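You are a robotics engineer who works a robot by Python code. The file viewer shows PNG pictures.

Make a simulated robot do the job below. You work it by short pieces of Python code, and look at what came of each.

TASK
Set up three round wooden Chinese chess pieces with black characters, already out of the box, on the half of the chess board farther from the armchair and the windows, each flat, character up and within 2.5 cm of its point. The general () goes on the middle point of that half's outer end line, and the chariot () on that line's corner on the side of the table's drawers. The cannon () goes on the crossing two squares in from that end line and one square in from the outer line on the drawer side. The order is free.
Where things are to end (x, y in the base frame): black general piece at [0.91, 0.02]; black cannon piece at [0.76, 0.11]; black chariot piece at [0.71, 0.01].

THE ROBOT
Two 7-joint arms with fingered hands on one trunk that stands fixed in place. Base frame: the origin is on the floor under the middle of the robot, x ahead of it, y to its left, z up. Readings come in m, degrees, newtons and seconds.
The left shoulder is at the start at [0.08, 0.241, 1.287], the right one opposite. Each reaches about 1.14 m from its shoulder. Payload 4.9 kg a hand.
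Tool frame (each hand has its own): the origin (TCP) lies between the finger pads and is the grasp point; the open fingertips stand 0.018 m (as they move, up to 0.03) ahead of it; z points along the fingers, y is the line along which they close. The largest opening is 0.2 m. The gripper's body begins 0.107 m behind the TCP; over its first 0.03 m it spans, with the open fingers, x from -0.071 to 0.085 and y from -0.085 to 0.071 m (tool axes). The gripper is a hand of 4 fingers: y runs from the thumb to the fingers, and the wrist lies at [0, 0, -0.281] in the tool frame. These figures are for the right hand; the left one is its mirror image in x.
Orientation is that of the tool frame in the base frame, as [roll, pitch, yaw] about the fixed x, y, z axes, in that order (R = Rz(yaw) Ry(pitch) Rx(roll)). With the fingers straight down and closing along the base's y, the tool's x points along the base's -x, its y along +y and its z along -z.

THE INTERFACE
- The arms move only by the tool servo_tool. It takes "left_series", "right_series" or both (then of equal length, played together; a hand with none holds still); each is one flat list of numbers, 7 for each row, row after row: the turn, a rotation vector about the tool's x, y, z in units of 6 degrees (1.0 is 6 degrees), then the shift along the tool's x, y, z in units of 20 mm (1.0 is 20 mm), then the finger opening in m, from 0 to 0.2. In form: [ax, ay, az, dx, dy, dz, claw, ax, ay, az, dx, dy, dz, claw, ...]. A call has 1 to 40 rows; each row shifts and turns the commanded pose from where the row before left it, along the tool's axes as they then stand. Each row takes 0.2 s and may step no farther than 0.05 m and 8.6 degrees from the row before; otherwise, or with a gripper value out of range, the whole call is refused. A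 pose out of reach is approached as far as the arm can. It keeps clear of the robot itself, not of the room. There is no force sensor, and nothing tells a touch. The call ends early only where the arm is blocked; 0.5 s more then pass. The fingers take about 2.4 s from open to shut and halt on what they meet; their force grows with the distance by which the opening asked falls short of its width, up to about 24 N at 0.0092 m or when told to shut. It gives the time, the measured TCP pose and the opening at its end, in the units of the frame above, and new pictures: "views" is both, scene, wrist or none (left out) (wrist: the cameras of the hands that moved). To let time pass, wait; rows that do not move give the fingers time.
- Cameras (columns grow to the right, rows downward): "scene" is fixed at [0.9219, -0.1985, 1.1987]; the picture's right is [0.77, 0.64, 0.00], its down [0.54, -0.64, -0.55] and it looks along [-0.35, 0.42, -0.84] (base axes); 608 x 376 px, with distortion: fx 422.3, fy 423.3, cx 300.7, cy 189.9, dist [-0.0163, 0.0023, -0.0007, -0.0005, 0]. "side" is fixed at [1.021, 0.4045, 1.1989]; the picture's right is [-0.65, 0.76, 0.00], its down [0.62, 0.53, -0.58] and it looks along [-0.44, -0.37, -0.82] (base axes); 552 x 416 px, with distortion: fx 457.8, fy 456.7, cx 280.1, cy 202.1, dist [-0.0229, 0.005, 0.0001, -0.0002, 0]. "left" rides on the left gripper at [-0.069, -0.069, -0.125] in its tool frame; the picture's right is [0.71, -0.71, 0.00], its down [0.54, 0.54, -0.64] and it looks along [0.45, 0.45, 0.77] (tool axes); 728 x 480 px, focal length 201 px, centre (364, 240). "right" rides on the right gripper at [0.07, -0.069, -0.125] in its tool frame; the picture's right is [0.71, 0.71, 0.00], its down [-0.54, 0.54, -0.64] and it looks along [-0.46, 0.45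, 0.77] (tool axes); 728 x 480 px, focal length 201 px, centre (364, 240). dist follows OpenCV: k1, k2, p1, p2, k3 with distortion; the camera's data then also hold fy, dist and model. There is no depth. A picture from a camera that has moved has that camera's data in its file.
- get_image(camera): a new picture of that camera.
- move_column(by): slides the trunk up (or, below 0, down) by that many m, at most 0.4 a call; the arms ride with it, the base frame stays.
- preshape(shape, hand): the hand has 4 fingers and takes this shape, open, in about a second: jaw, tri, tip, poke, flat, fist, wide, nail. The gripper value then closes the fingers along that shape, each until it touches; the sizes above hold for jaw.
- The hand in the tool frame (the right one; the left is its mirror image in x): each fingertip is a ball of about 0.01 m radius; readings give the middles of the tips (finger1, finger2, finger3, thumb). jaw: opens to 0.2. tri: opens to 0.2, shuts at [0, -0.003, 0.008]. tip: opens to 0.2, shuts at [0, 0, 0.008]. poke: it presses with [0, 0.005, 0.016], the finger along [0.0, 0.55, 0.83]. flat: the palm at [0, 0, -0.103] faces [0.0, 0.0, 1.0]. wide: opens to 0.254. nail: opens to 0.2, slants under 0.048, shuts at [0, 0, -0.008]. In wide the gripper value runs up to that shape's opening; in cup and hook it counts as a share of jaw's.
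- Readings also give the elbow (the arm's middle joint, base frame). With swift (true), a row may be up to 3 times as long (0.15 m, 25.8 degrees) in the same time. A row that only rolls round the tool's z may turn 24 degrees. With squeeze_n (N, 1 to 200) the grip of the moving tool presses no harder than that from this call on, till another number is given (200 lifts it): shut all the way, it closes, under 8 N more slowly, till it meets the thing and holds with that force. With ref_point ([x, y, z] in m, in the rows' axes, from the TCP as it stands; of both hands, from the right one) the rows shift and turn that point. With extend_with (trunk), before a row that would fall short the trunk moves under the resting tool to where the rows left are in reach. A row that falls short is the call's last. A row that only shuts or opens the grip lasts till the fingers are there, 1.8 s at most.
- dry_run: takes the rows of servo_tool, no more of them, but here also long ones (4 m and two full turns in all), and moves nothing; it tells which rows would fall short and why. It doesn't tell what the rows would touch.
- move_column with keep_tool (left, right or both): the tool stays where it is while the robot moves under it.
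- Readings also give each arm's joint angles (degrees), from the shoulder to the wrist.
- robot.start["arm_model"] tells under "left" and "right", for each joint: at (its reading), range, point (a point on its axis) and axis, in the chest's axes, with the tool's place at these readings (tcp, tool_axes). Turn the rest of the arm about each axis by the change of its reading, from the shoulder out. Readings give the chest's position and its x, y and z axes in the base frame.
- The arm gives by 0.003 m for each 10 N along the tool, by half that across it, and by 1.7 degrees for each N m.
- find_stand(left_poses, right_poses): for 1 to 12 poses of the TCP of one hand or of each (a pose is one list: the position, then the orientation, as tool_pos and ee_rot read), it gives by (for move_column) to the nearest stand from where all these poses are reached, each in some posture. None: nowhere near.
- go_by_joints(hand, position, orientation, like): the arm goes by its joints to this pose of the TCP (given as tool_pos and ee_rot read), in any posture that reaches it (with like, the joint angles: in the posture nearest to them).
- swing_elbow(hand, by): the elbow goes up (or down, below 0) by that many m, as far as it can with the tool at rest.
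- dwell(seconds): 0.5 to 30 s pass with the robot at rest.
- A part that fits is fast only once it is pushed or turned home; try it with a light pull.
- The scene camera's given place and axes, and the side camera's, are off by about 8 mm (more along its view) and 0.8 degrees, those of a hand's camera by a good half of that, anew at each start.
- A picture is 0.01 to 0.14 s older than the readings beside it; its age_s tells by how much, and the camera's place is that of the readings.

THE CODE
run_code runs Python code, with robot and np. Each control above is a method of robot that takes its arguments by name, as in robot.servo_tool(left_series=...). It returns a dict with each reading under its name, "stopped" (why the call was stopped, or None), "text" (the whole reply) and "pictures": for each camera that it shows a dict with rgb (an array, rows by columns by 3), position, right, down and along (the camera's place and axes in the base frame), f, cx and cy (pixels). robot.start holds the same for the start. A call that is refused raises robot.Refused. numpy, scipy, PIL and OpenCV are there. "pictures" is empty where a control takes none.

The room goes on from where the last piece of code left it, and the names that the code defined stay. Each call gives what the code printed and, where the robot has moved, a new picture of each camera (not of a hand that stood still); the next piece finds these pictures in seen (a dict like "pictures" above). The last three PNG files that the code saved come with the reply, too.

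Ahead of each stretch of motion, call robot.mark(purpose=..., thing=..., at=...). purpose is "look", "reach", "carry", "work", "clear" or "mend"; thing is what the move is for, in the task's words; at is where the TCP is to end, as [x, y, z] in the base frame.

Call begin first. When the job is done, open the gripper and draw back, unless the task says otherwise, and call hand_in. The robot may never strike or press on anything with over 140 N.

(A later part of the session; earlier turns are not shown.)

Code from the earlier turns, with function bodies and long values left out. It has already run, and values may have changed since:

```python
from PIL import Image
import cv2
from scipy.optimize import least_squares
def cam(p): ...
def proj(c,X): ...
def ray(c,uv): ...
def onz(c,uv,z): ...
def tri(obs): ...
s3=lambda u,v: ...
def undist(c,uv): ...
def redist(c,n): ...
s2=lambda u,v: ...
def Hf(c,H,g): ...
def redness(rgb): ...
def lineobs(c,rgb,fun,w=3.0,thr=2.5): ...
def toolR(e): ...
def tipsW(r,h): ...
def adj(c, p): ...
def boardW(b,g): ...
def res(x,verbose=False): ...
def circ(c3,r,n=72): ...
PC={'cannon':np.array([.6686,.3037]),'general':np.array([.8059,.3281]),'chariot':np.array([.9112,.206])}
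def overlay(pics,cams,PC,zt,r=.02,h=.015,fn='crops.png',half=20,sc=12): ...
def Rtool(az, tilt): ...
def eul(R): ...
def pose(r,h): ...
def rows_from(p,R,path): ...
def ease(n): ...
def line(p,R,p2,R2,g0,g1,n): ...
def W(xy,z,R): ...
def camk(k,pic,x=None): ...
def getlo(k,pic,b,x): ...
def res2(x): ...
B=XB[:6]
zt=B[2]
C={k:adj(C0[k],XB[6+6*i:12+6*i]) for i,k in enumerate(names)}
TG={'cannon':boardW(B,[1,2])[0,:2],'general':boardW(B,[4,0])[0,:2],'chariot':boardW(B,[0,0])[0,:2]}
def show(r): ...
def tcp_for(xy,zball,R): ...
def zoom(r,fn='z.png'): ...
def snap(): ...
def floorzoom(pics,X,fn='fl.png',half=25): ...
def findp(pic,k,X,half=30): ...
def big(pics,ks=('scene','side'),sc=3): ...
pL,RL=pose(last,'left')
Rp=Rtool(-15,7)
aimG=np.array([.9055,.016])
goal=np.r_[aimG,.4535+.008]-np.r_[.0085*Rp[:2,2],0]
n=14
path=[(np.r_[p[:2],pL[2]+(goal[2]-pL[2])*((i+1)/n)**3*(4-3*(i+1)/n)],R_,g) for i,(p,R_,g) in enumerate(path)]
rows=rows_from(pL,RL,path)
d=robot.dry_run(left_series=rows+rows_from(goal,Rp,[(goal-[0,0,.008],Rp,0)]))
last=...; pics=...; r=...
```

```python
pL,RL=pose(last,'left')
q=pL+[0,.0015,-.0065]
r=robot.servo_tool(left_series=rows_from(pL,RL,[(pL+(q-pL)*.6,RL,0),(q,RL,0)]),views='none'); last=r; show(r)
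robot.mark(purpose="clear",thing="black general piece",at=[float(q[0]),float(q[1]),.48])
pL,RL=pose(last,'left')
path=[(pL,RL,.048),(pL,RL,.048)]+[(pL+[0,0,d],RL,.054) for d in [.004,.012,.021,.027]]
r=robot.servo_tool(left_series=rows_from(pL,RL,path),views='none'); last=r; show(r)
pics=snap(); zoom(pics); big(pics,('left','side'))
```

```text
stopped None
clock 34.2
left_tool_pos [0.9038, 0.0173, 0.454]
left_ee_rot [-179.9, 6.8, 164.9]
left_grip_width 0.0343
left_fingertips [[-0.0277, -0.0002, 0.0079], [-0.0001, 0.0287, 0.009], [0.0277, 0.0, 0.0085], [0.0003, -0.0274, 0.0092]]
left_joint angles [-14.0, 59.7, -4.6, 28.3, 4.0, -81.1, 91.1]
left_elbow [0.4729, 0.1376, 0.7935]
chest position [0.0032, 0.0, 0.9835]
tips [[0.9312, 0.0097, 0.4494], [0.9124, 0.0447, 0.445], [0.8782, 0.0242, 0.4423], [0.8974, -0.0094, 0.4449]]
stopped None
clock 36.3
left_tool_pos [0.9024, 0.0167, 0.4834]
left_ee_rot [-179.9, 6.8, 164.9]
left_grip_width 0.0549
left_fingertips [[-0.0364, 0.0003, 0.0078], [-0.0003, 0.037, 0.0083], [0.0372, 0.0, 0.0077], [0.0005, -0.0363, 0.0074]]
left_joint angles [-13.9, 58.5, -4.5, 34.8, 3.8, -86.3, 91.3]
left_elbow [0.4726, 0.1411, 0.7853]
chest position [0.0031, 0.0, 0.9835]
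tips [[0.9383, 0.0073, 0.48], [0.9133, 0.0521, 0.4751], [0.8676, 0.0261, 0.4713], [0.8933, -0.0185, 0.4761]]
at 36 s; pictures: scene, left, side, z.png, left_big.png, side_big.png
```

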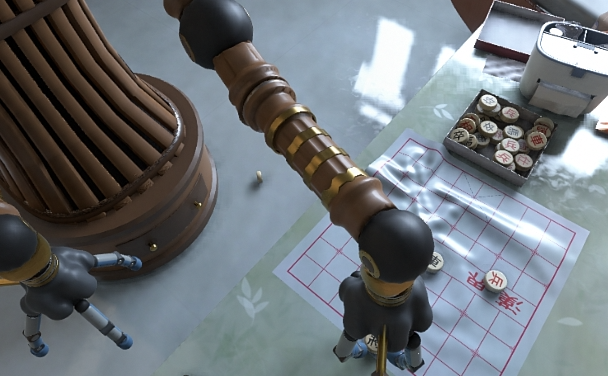

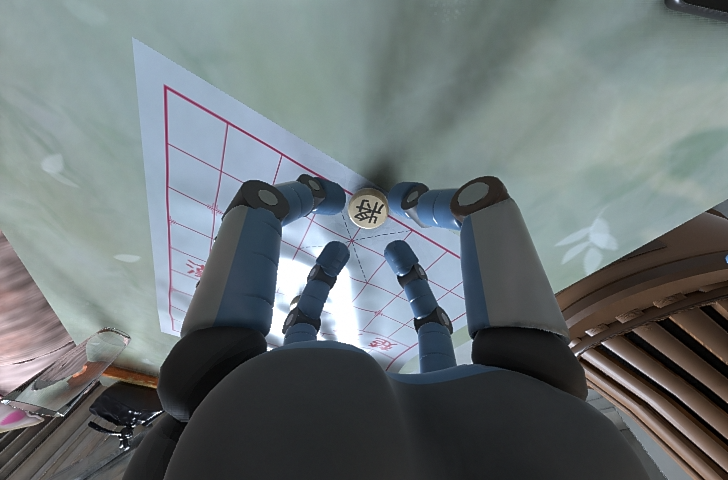

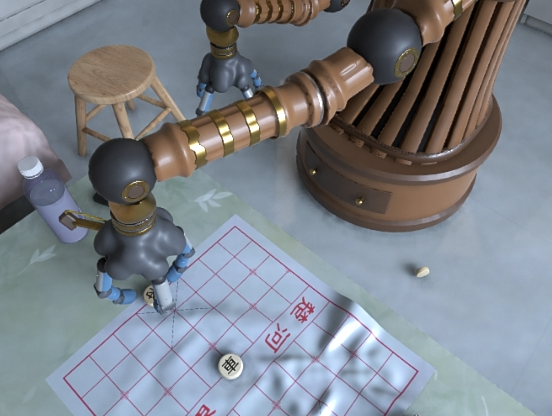

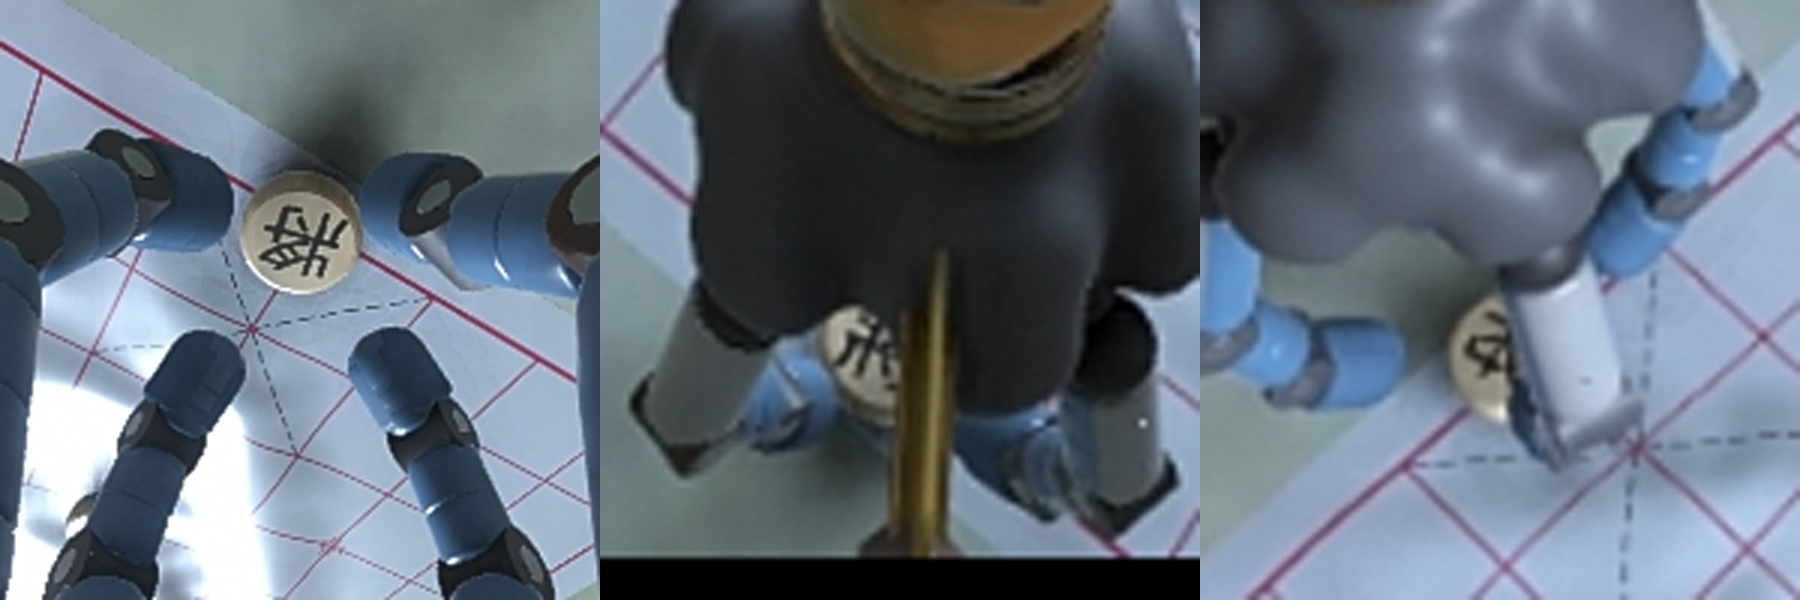

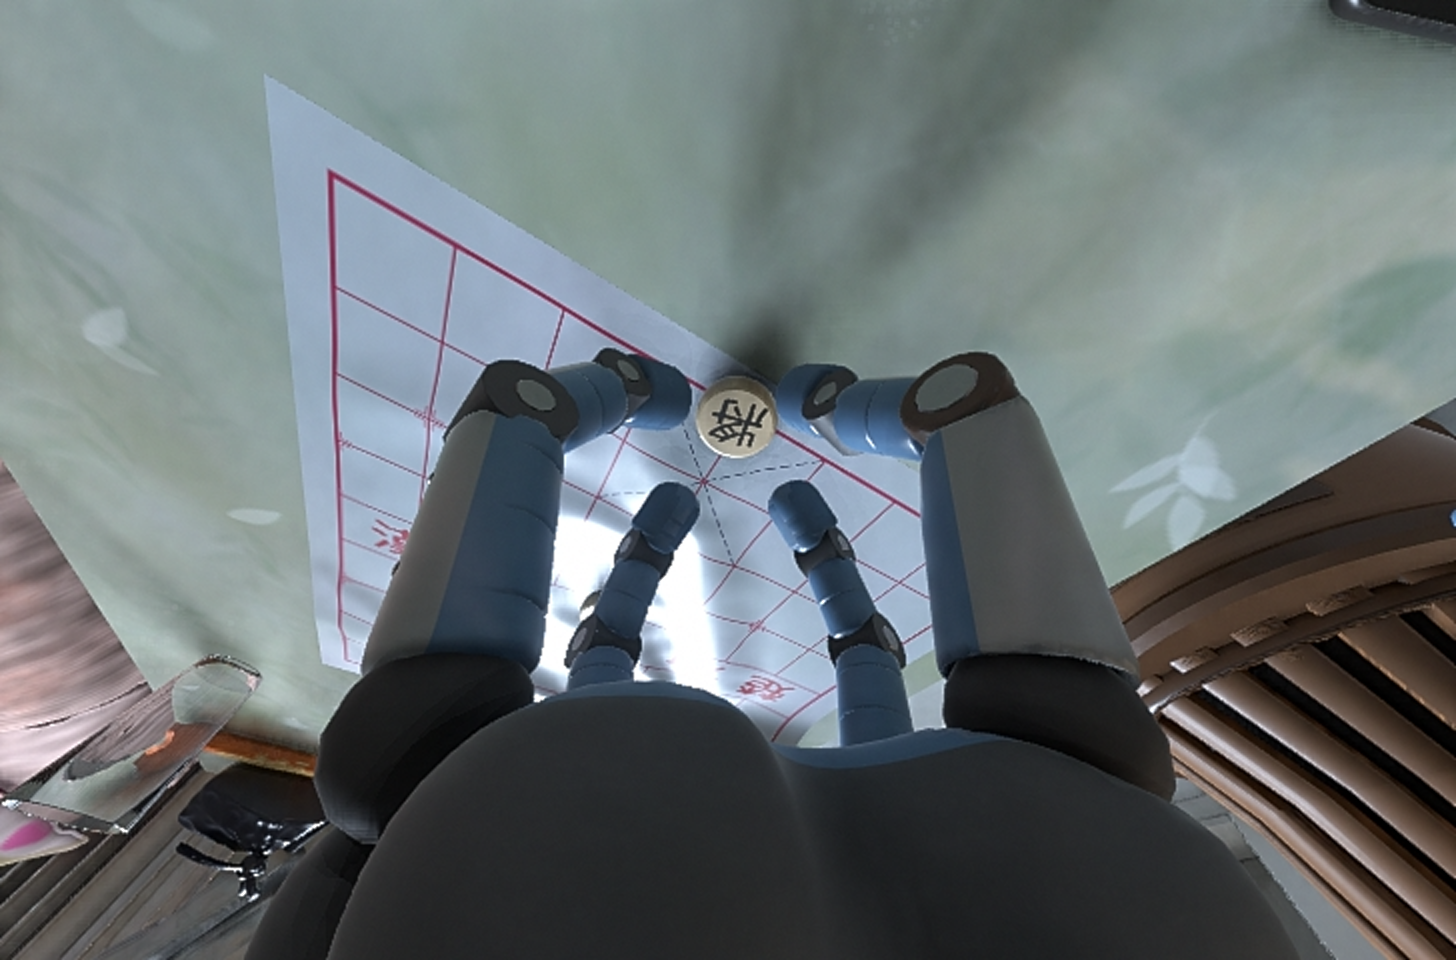

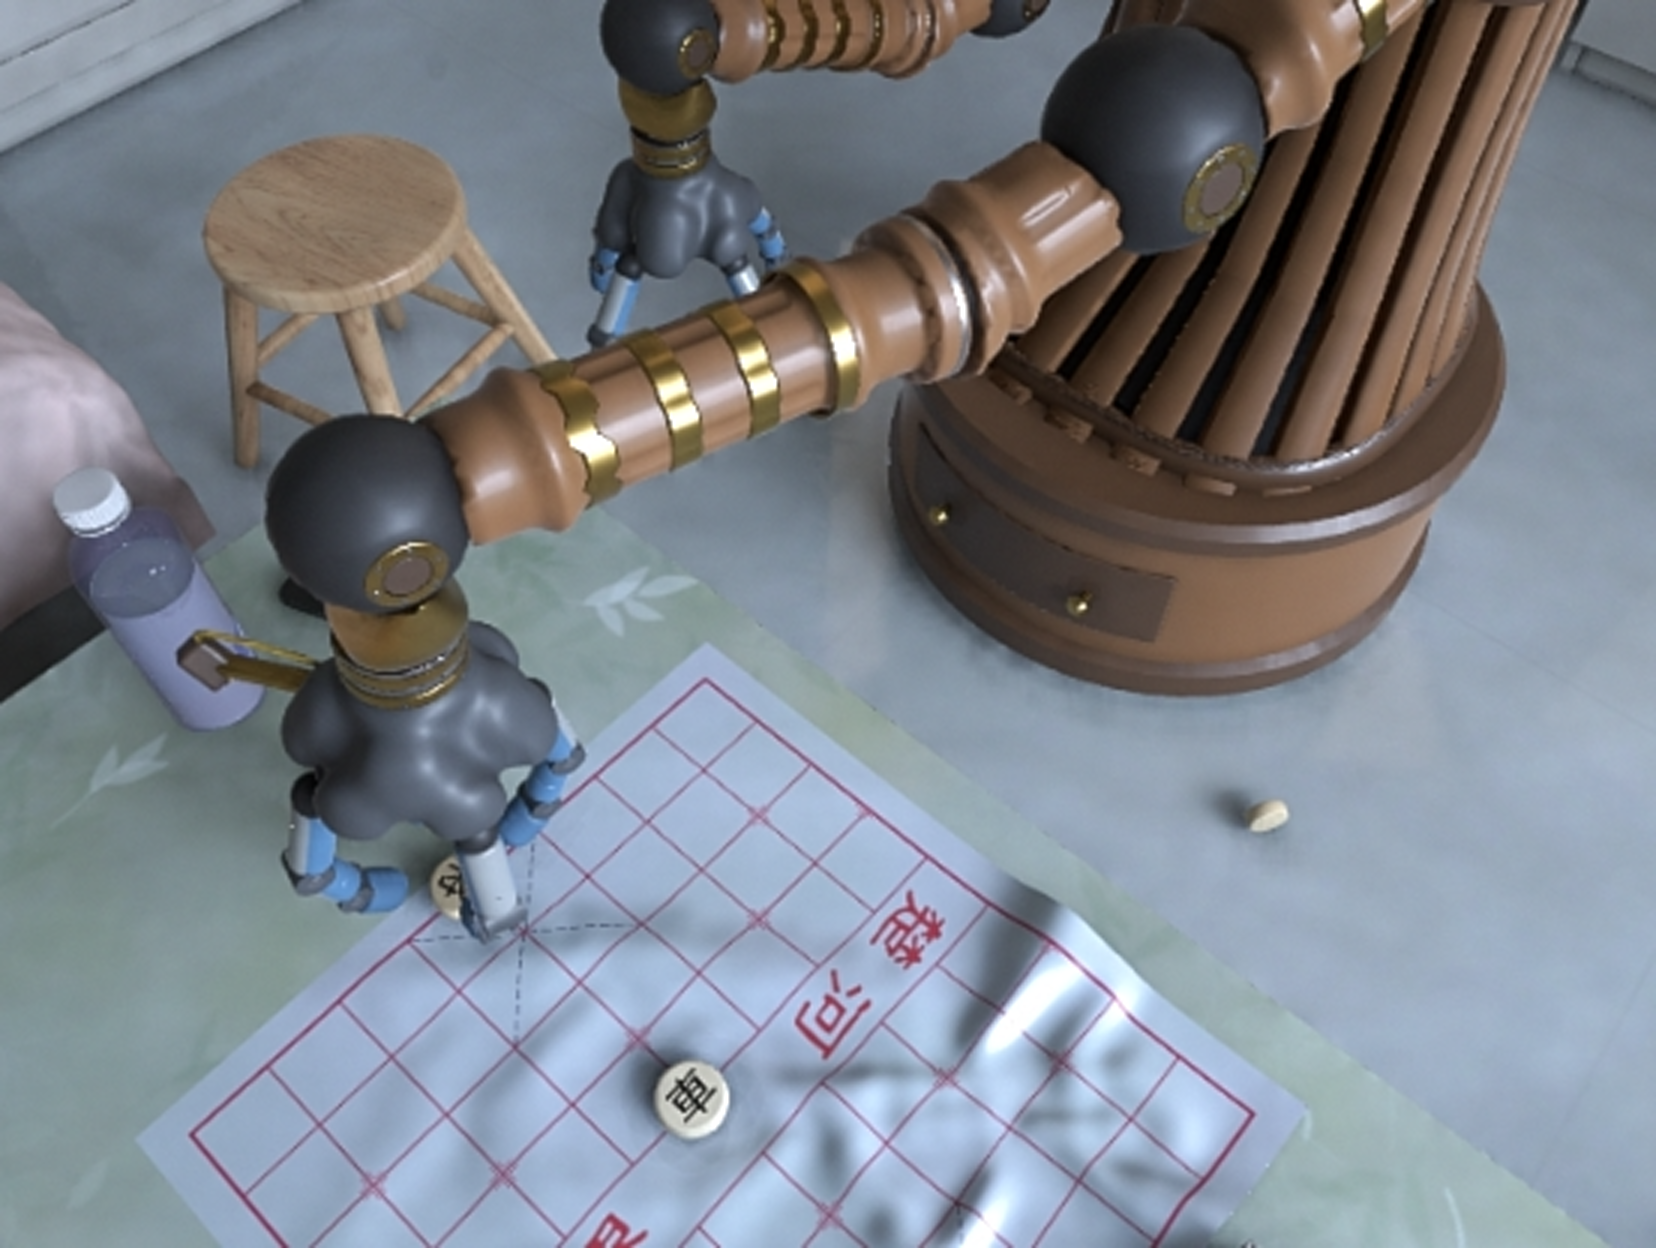

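```python
X,e=tri([(C['scene'],s3(1300,782)),(C['side'],s3(691,1095))]); print(X,e)
PC['chariot']=X[:2]
robot.mark(purpose="reach",thing="black chariot piece",at=[float(X[0]),float(X[1]),float(zt+.019)])
pL,RL=pose(last,'left')
Rh=Rtool(-3,1)
goal=np.r_[PC['chariot'],.468]
n=9
path=line(pL,RL,goal,Rh,.054,.054,n)
path=[(np.r_[p[:2],pL[2]+(goal[2]-pL[2])*((i+1)/n)**3*(4-3*(i+1)/n)],R_,g) for i,(p,R_,g) in enumerate(path)]
rows=rows_from(pL,RL,path)
d=robot.dry_run(left_series=rows+rows_from(goal,Rh,[(goal-[-.002,0,.02],Rh,.054)])); print(d['text'])
if 'every row is in reach' in d['text']:
    r=robot.servo_tool(left_series=rows,views='none'); last=r; show(r); print(goal)
    pics=snap(); zoom(pics); big(pics,('side',))
    overlay(pics,{'left':camk('left',pics['left'])},{n:PC[n] for n in ['chariot']},zt,r=.0195,h=.0135,half=70,sc=7)
```

```text
[0.90710777 0.20407504 0.44374133] [array([-0.2, -0.2]), array([-0.2,  0.2])]
every row is in reach
left fingertips at the last pose, as now bent (base frame): [[0.947, 0.201, 0.44], [0.912, 0.24, 0.439], [0.873, 0.205, 0.438], [0.908, 0.167, 0.439]]
stopped None
clock 38.6
left_tool_pos [0.9093, 0.2044, 0.4677]
left_ee_rot [180.0, 0.8, 177.0]
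left_grip_width 0.0549
left_fingertips [[-0.0364, 0.0003, 0.0078], [-0.0003, 0.037, 0.0083], [0.0372, 0.0, 0.0077], [0.0005, -0.0363, 0.0074]]
left_joint angles [-2.1, 61.2, -1.9, 27.4, 1.7, -87.6, 90.0]
left_elbow [0.489, 0.2247, 0.8032]
chest position [0.0044, -0.0008, 0.982]
tips [[0.9458, 0.2028, 0.4604], [0.9117, 0.2413, 0.4594], [0.8723, 0.2063, 0.4595], [0.907, 0.1682, 0.4603]]
[0.90710777 0.20407504 0.468     ]
at 39 s; pictures: scene, left, side, z.png, side_big.png, crops.png
```

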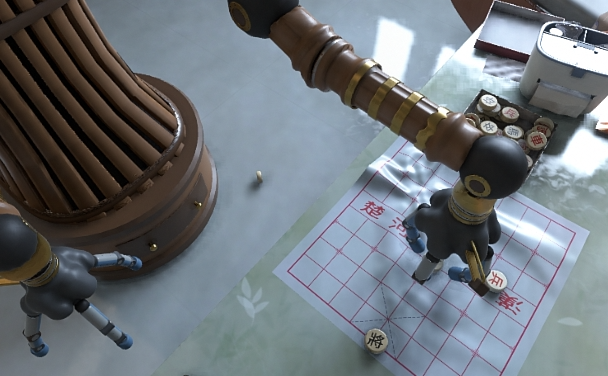

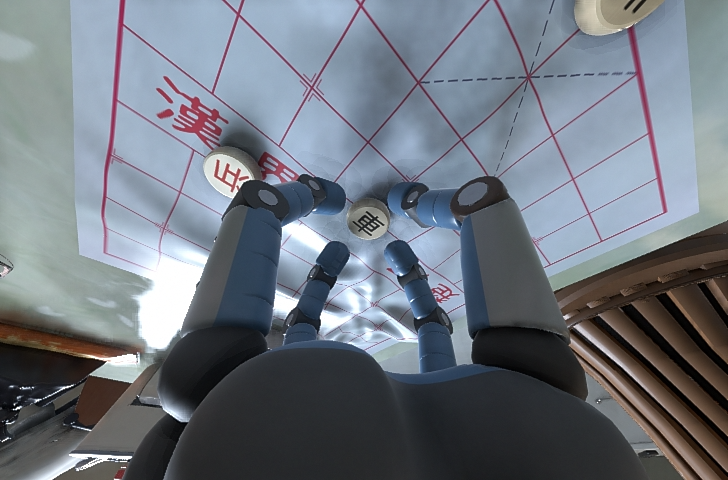

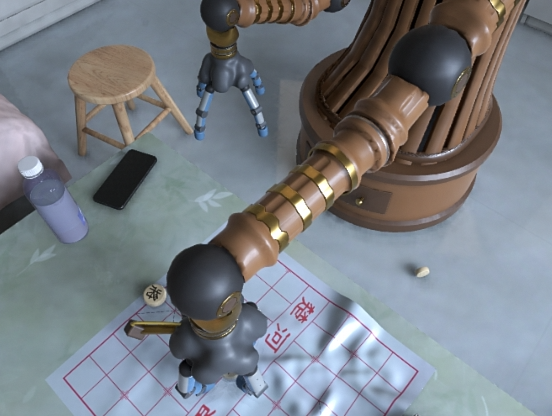

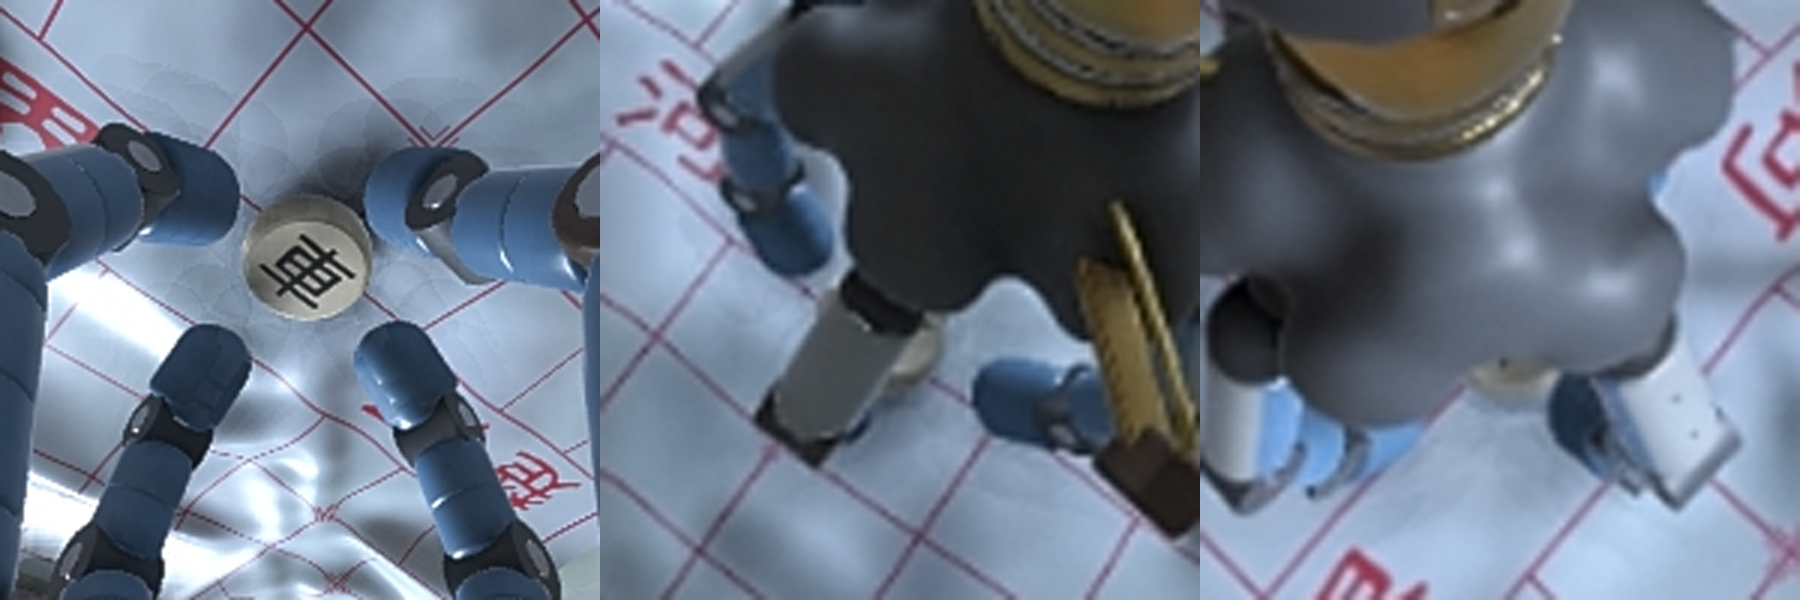

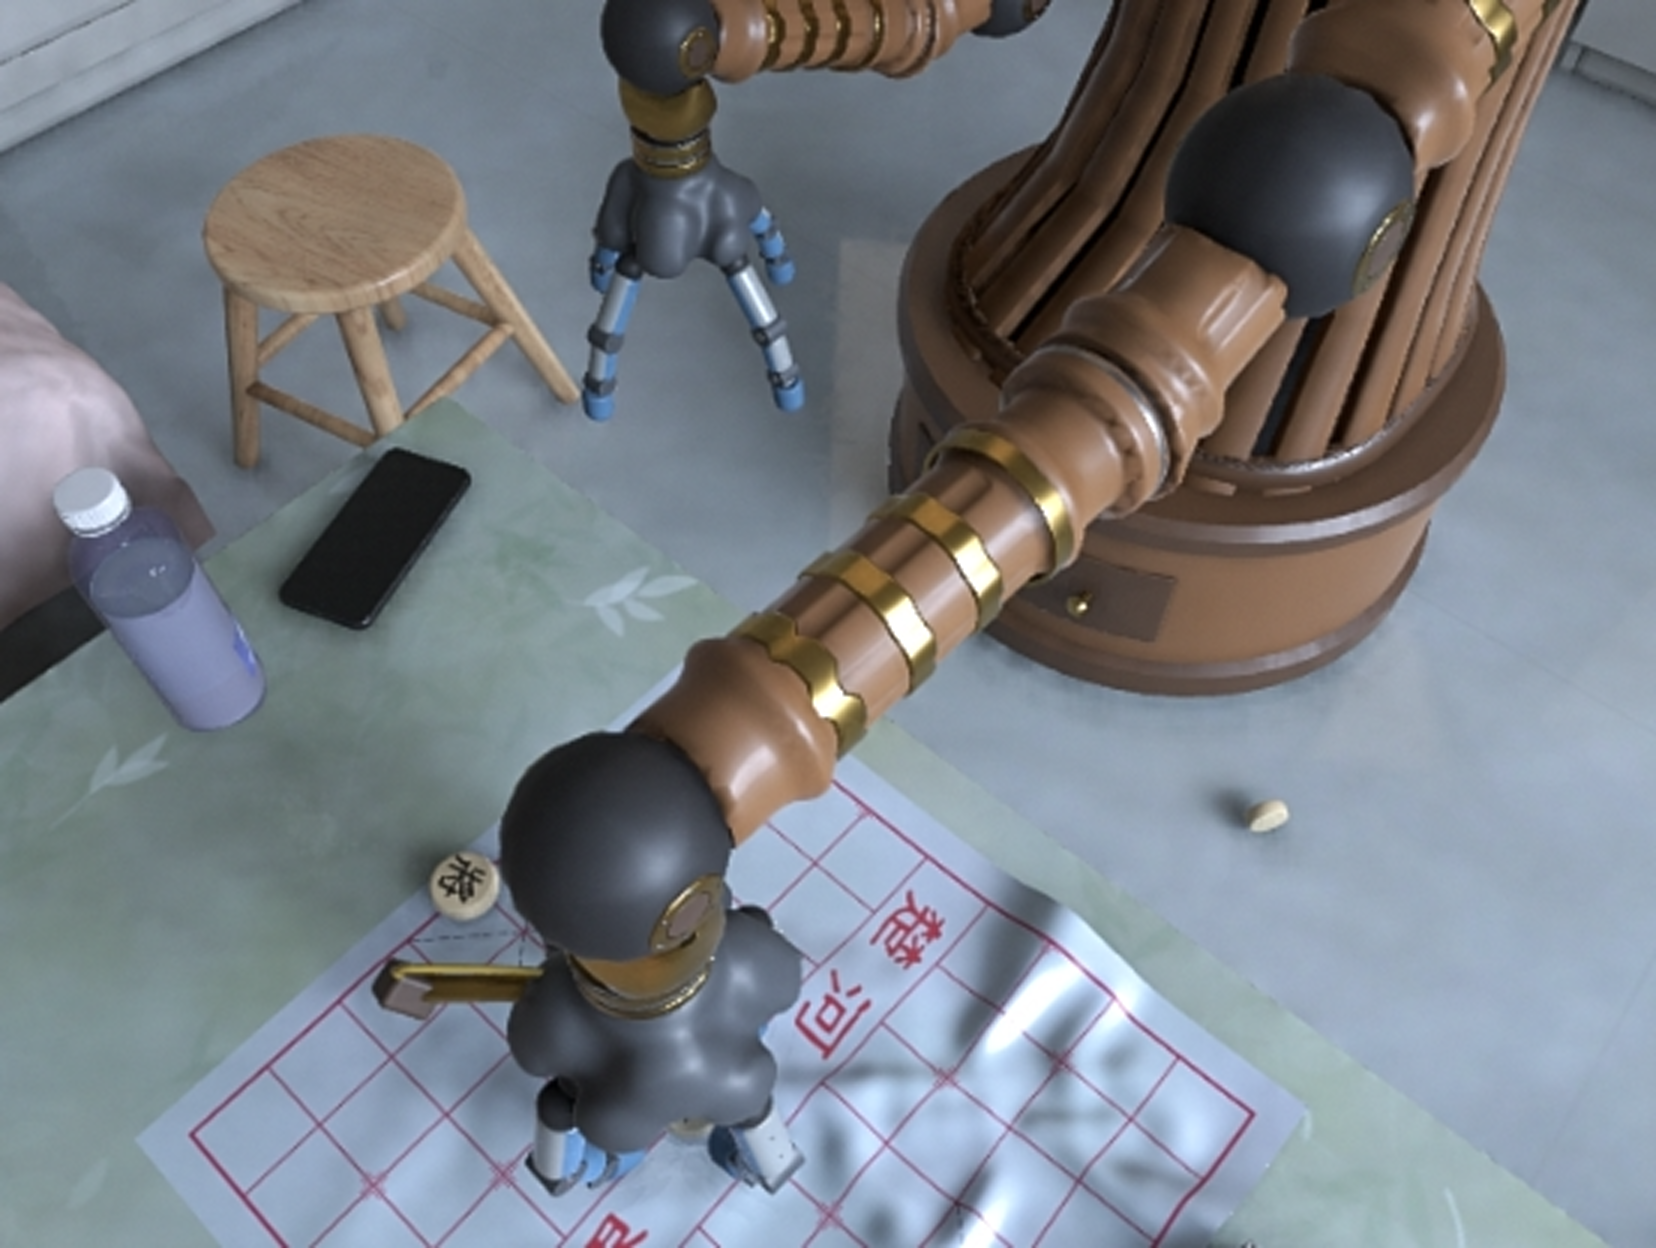

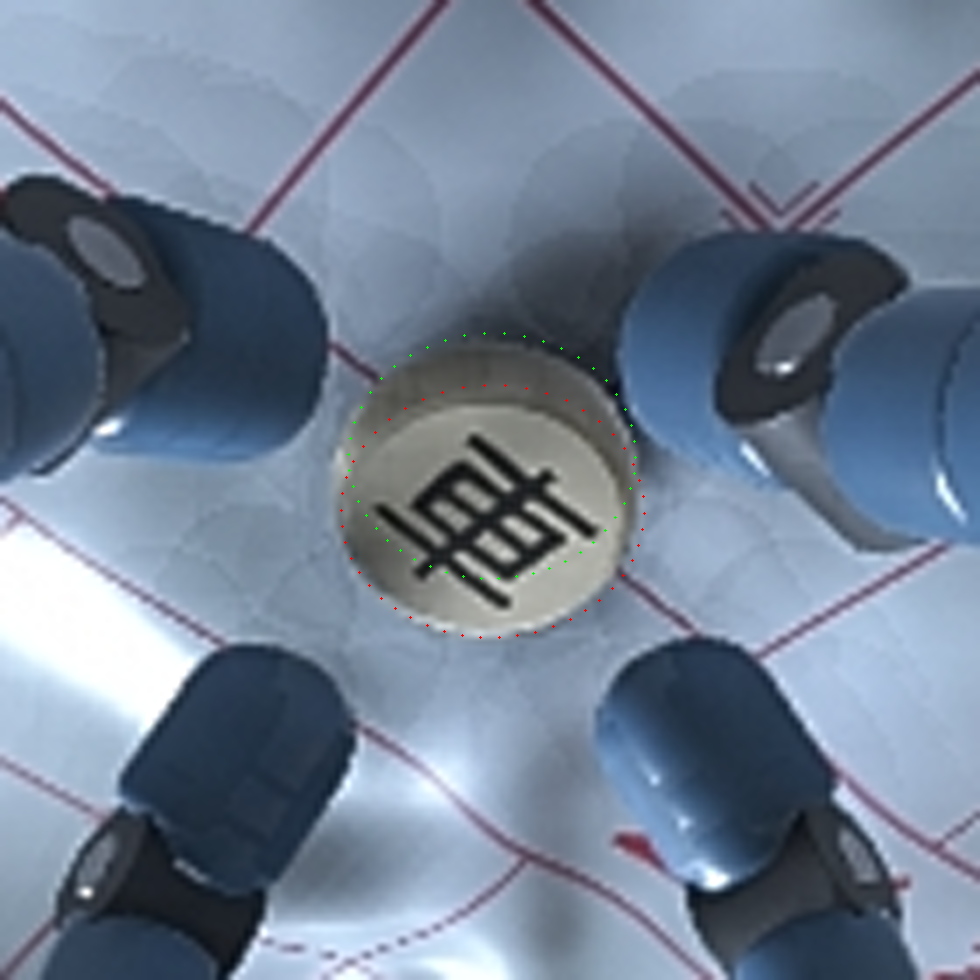

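```python
pL,RL=pose(last,'left')
goal=np.array([.9078,.2049,.4500])
path=[(pL+(goal-pL)*s,RL,g) for s,g in zip([.2,.55,.85,1],[.054,.050,.046,.046])]
r=robot.servo_tool(left_series=rows_from(pL,RL,path),views='none'); last=r; show(r); print(goal)
pics=snap(); zoom(pics)
overlay(pics,{'left':camk('left',pics['left'])},{n:PC[n] for n in ['chariot']},zt,r=.0195,h=.0135,half=70,sc=7)
```

```text
stopped None
clock 40.5
left_tool_pos [0.9071, 0.203, 0.45]
left_ee_rot [180.0, 0.8, 177.0]
left_grip_width 0.0458
left_fingertips [[-0.033, 0.0, 0.0083], [0.0, 0.0324, 0.0076], [0.0331, 0.0, 0.0078], [0.0002, -0.032, 0.0074]]
left_joint angles [-2.2, 61.6, -1.9, 24.2, 1.6, -84.8, 89.9]
left_elbow [0.4935, 0.2218, 0.8049]
chest position [0.0043, -0.0008, 0.9821]
tips [[0.9402, 0.2013, 0.4422], [0.9089, 0.2354, 0.4424], [0.8742, 0.2047, 0.4417], [0.9053, 0.171, 0.4426]]
[0.9078 0.2049 0.45  ]
at 41 s; pictures: scene, left, side, z.png, crops.png
```

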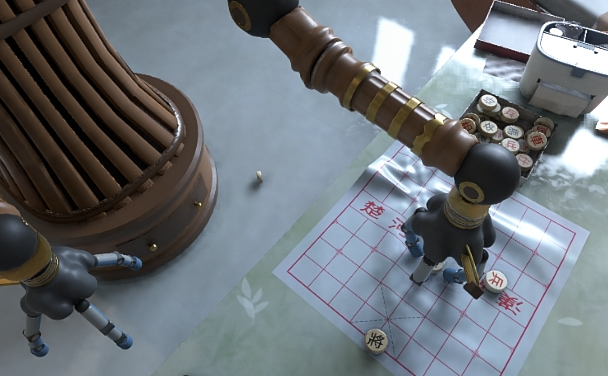

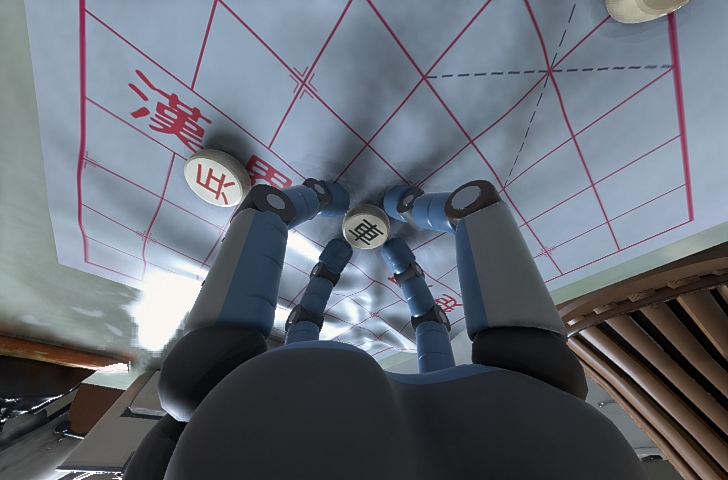

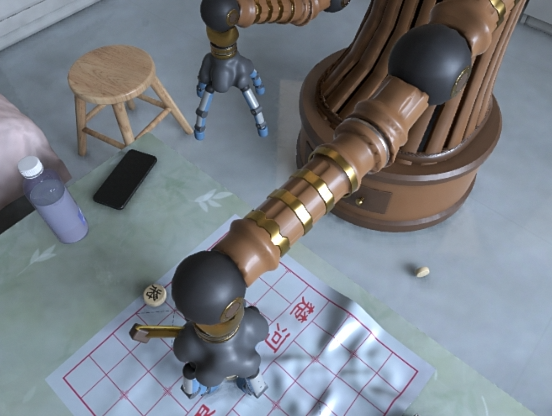

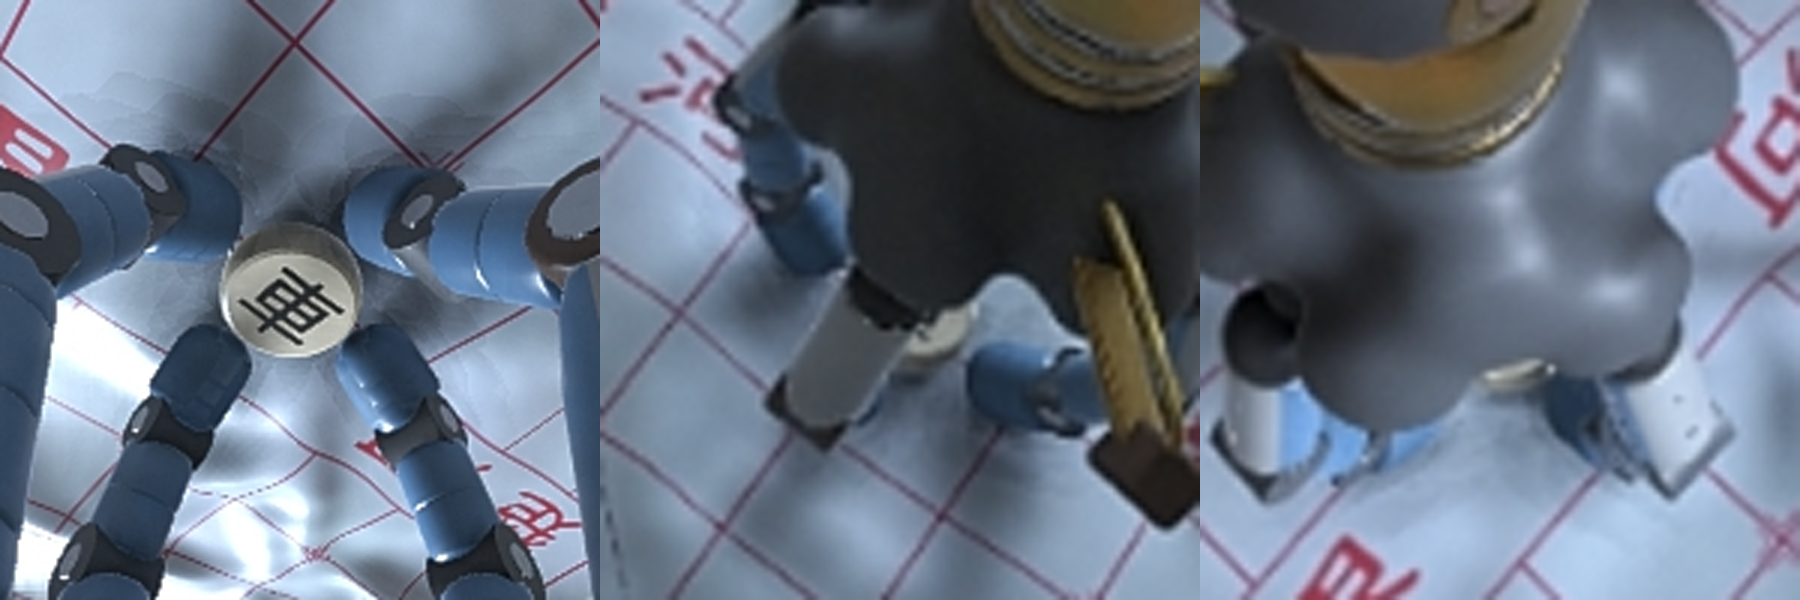

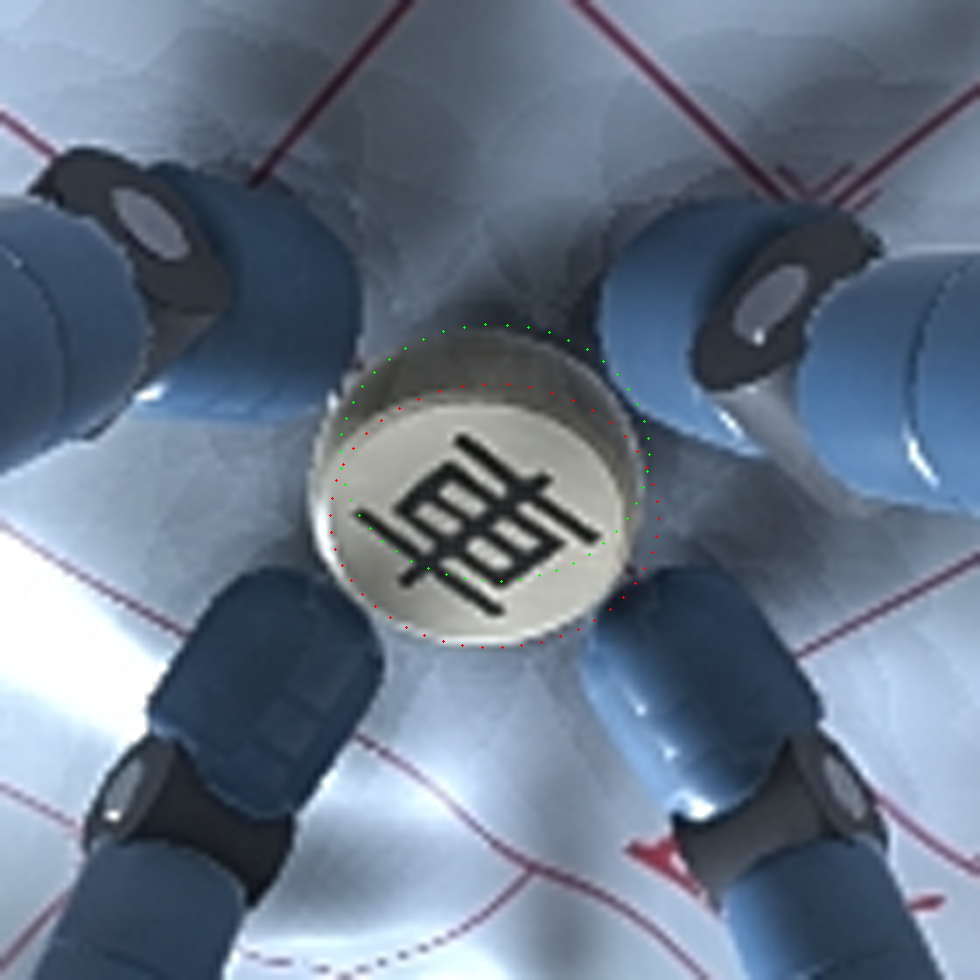

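```python
pL,RL=pose(last,'left')
q=pL+[0,.0005,-.0007]
r=robot.servo_tool(left_series=rows_from(pL,RL,[(q,RL,0),(q,RL,0),(q,RL,0)]),squeeze_n=5,views='none'); last=r; show(r)
p0=snap(); zoom(p0,'z0.png')
if r['left_grip_width']>.03:
    robot.mark(purpose="carry",thing="black chariot piece",at=[.706,.014,float(zt+.020)])
    pL,RL=pose(last,'left')
    path=[(pL+d,RL,0) for d in np.array([[0,0,.003],[0,0,.009],[-.001,-.001,.016],[-.004,-.004,.021]])]
    r=robot.servo_tool(left_series=rows_from(pL,RL,path),views='none'); last=r; show(r)
    pics=snap(); zoom(pics)
```

```text
stopped None
clock 41.4
left_tool_pos [0.9064, 0.2052, 0.4495]
left_ee_rot [180.0, 0.6, 177.0]
left_grip_width 0.0364
left_fingertips [[-0.0277, 0.0, 0.0078], [-0.0004, 0.0277, 0.0078], [0.0277, -0.0013, 0.0075], [0.0002, -0.0276, 0.0079]]
left_joint angles [-2.1, 61.5, -1.9, 24.4, 1.6, -85.0, 89.9]
left_elbow [0.4932, 0.2232, 0.8056]
chest position [0.0042, -0.0008, 0.982]
tips [[0.9341, 0.2037, 0.442], [0.9083, 0.2328, 0.4417], [0.8787, 0.2053, 0.4417], [0.9048, 0.1776, 0.4416]]
stopped None
clock 43.7
left_tool_pos [0.9022, 0.2009, 0.4686]
left_ee_rot [-179.9, 0.6, 177.0]
left_grip_width 0.0345
left_fingertips [[-0.0269, 0.0001, 0.009], [0.0004, 0.0268, 0.0096], [0.0276, -0.0001, 0.0085], [0.0002, -0.0276, 0.0079]]
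left_joint angles [-2.3, 58.4, -1.8, 33.2, 1.5, -90.6, 90.3]
left_elbow [0.484, 0.2227, 0.7817]
chest position [0.0044, -0.0008, 0.982]
tips [[0.9292, 0.1996, 0.4599], [0.9033, 0.2277, 0.4589], [0.8747, 0.2022, 0.4598], [0.9006, 0.1733, 0.4607]]
at 44 s; pictures: scene, left, side, z0.png, z.png
```

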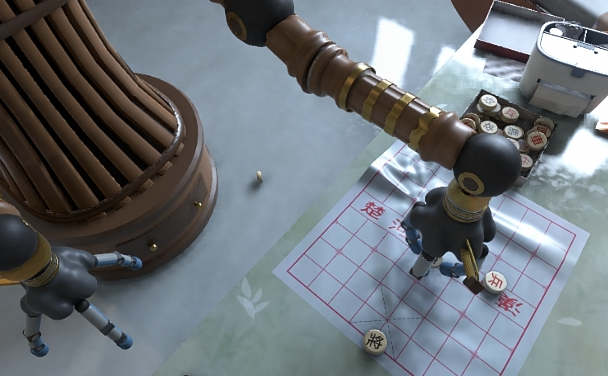

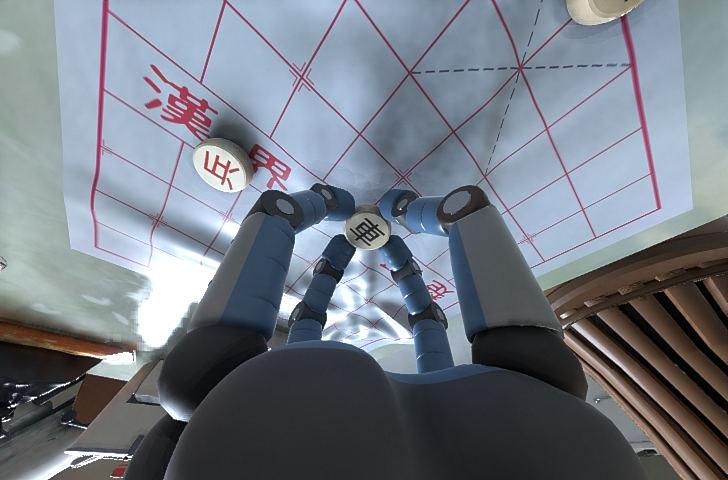

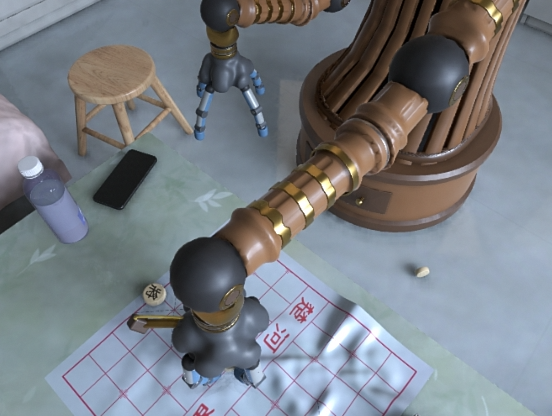

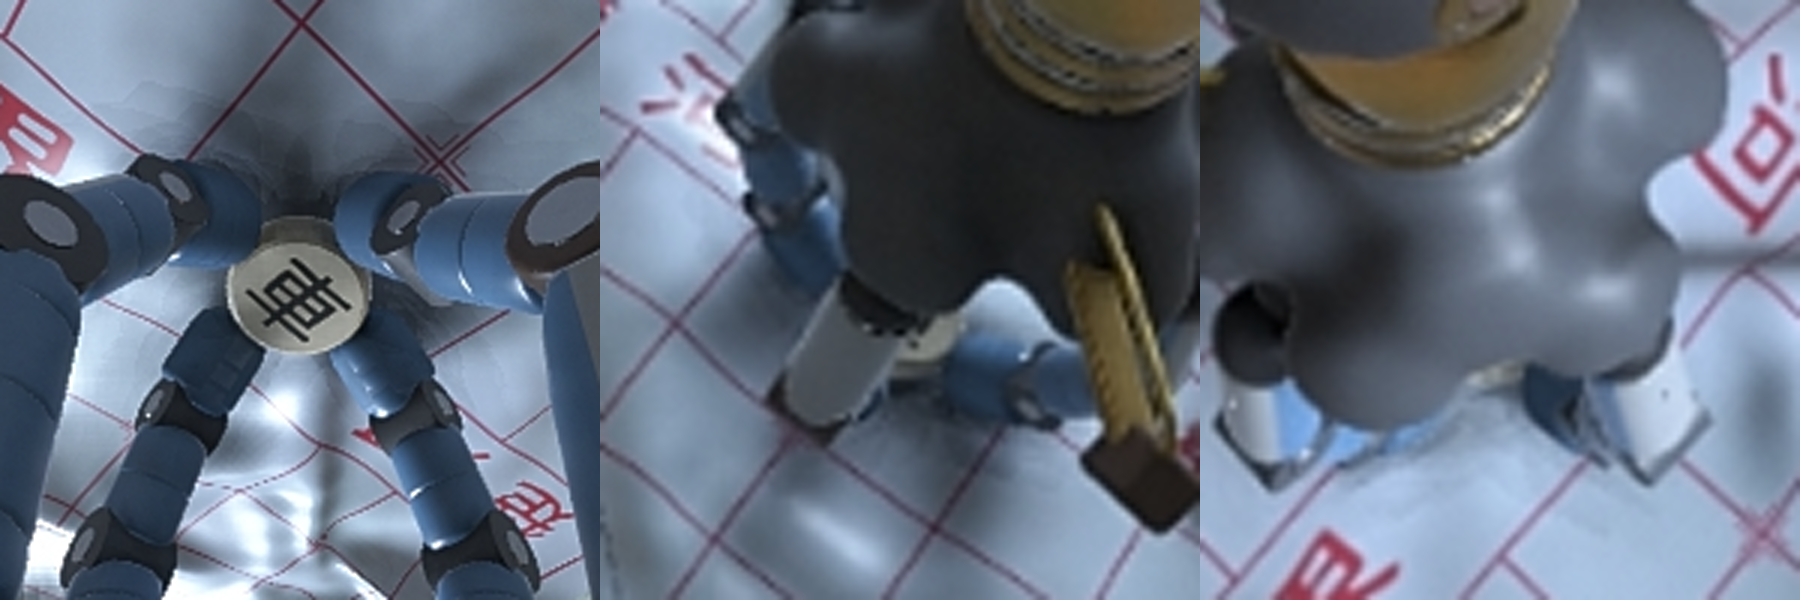

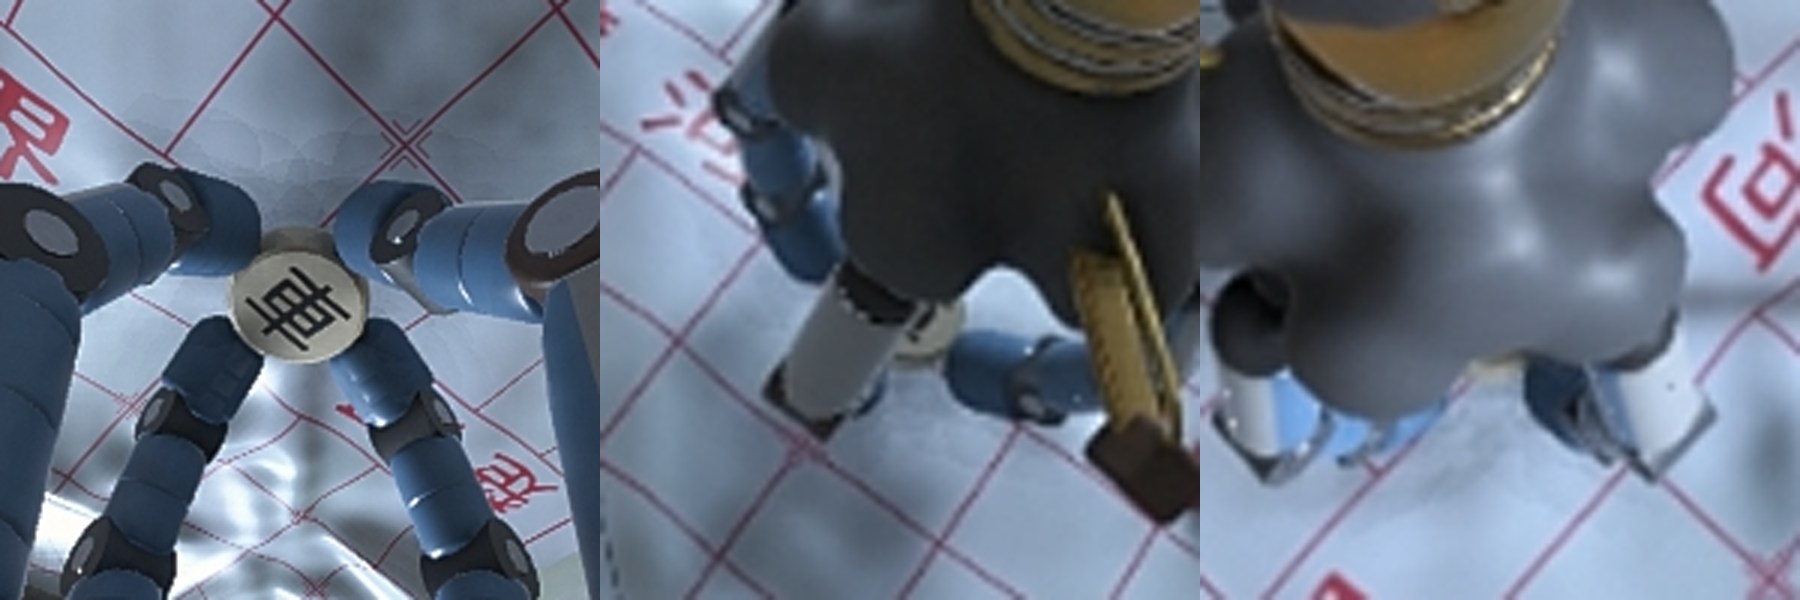

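```python
def gridpt(k,pic,X0,half=10,sc=16):
    c=camk(k,pic); u,v=np.round(proj(c,X0)[0]).astype(int)
    return cv2.resize(pic['rgb'][v-half:v+half,u-half:u+half],None,fx=sc,fy=sc,interpolation=cv2.INTER_CUBIC),(u-half,v-half)
# fit the target half of the sheet anew from the scene picture
def fitnear(pic,k='scene',b0=None):
    c=camk(k,pic); b=B.copy(); b[:2]+=[-.0065,.003]
    if b0 is not None: b=b0.copy()
    for it in range(3):
        lo=[o for o in lineobs(c,pic['rgb'],lambda g:proj(c,boardW(b,g)),w=3.5) if o[0][1]<=3 and o[0][0]<=5]
        G=np.array([o[0] for o in lo]);U=np.array([o[2] for o in lo]);N=np.array([o[3] for o in lo])
        def bb(x): return np.r_[x[0],x[1],b[2],x[2],b[4],b[5]]
        rr=least_squares(lambda x:((proj(c,boardW(bb(x),G))-U)*N).sum(1),[b[0],b[1],b[3]],loss='soft_l1',f_scale=.3); b=bb(rr.x)
    print(k,len(lo),rr.fun.std().round(2)); return b
Bn=fitnear(pics['scene']); now=boardW(Bn,[[0,0],[4,0],[1,2]]); print(now.round(4))
aimC=(now[0,:2]+TG['chariot'])/2; print(aimC)
assert np.linalg.norm(aimC-[.706,.014])<.005
pL,RL=pose(last,'left')
Rp=Rtool(-8,.6)
goal=np.r_[aimC,.4515]
n=14
path=line(pL,RL,goal,Rp,0,0,n)
zs=[.470,.471,.472,.472,.472,.472,.472,.472,.471,.470,.468,.465,.462,.459]
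path=[(np.r_[p[:2],z],R_,g) for (p,R_,g),z in zip(path,zs)]+[(np.r_[aimC,.4555],Rp,0),(np.r_[aimC,.453],Rp,0)]
rows=rows_from(pL,RL,path)
d=robot.dry_run(left_series=rows); print(d['text'])
if 'every row is in reach' in d['text']:
    r=robot.servo_tool(left_series=rows,views='none'); last=r; show(r); print(goal)
    pics=snap(); zoom(pics)
```

```text
scene 35 0.35
[[0.7023 0.0164 0.4304]
 [0.8998 0.0112 0.4304]
 [0.7542 0.1113 0.4304]]
[0.70631482 0.0142204 ]
every row is in reach
left fingertips at the last pose, as now bent (base frame): [[0.733, 0.01, 0.444], [0.711, 0.041, 0.443], [0.679, 0.017, 0.444], [0.703, -0.014, 0.444]]
stopped None
clock 47.4
left_tool_pos [0.706, 0.0135, 0.452]
left_ee_rot [179.8, 0.8, 171.8]
left_grip_width 0.0344
left_fingertips [[-0.0269, 0.0001, 0.009], [0.0, 0.0267, 0.009], [0.0276, -0.0001, 0.0085], [0.0002, -0.0276, 0.0079]]
left_joint angles [-15.8, 30.5, -6.5, 82.1, 3.2, -111.4, 104.4]
left_elbow [0.3322, 0.1634, 0.618]
chest position [0.0025, -0.0015, 0.9799]
tips [[0.7328, 0.0098, 0.4434], [0.7099, 0.0399, 0.4431], [0.6788, 0.0173, 0.4431], [0.702, -0.0138, 0.444]]
[0.70631482 0.0142204  0.4515    ]
at 47 s; pictures: scene, left, side, z.png
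```

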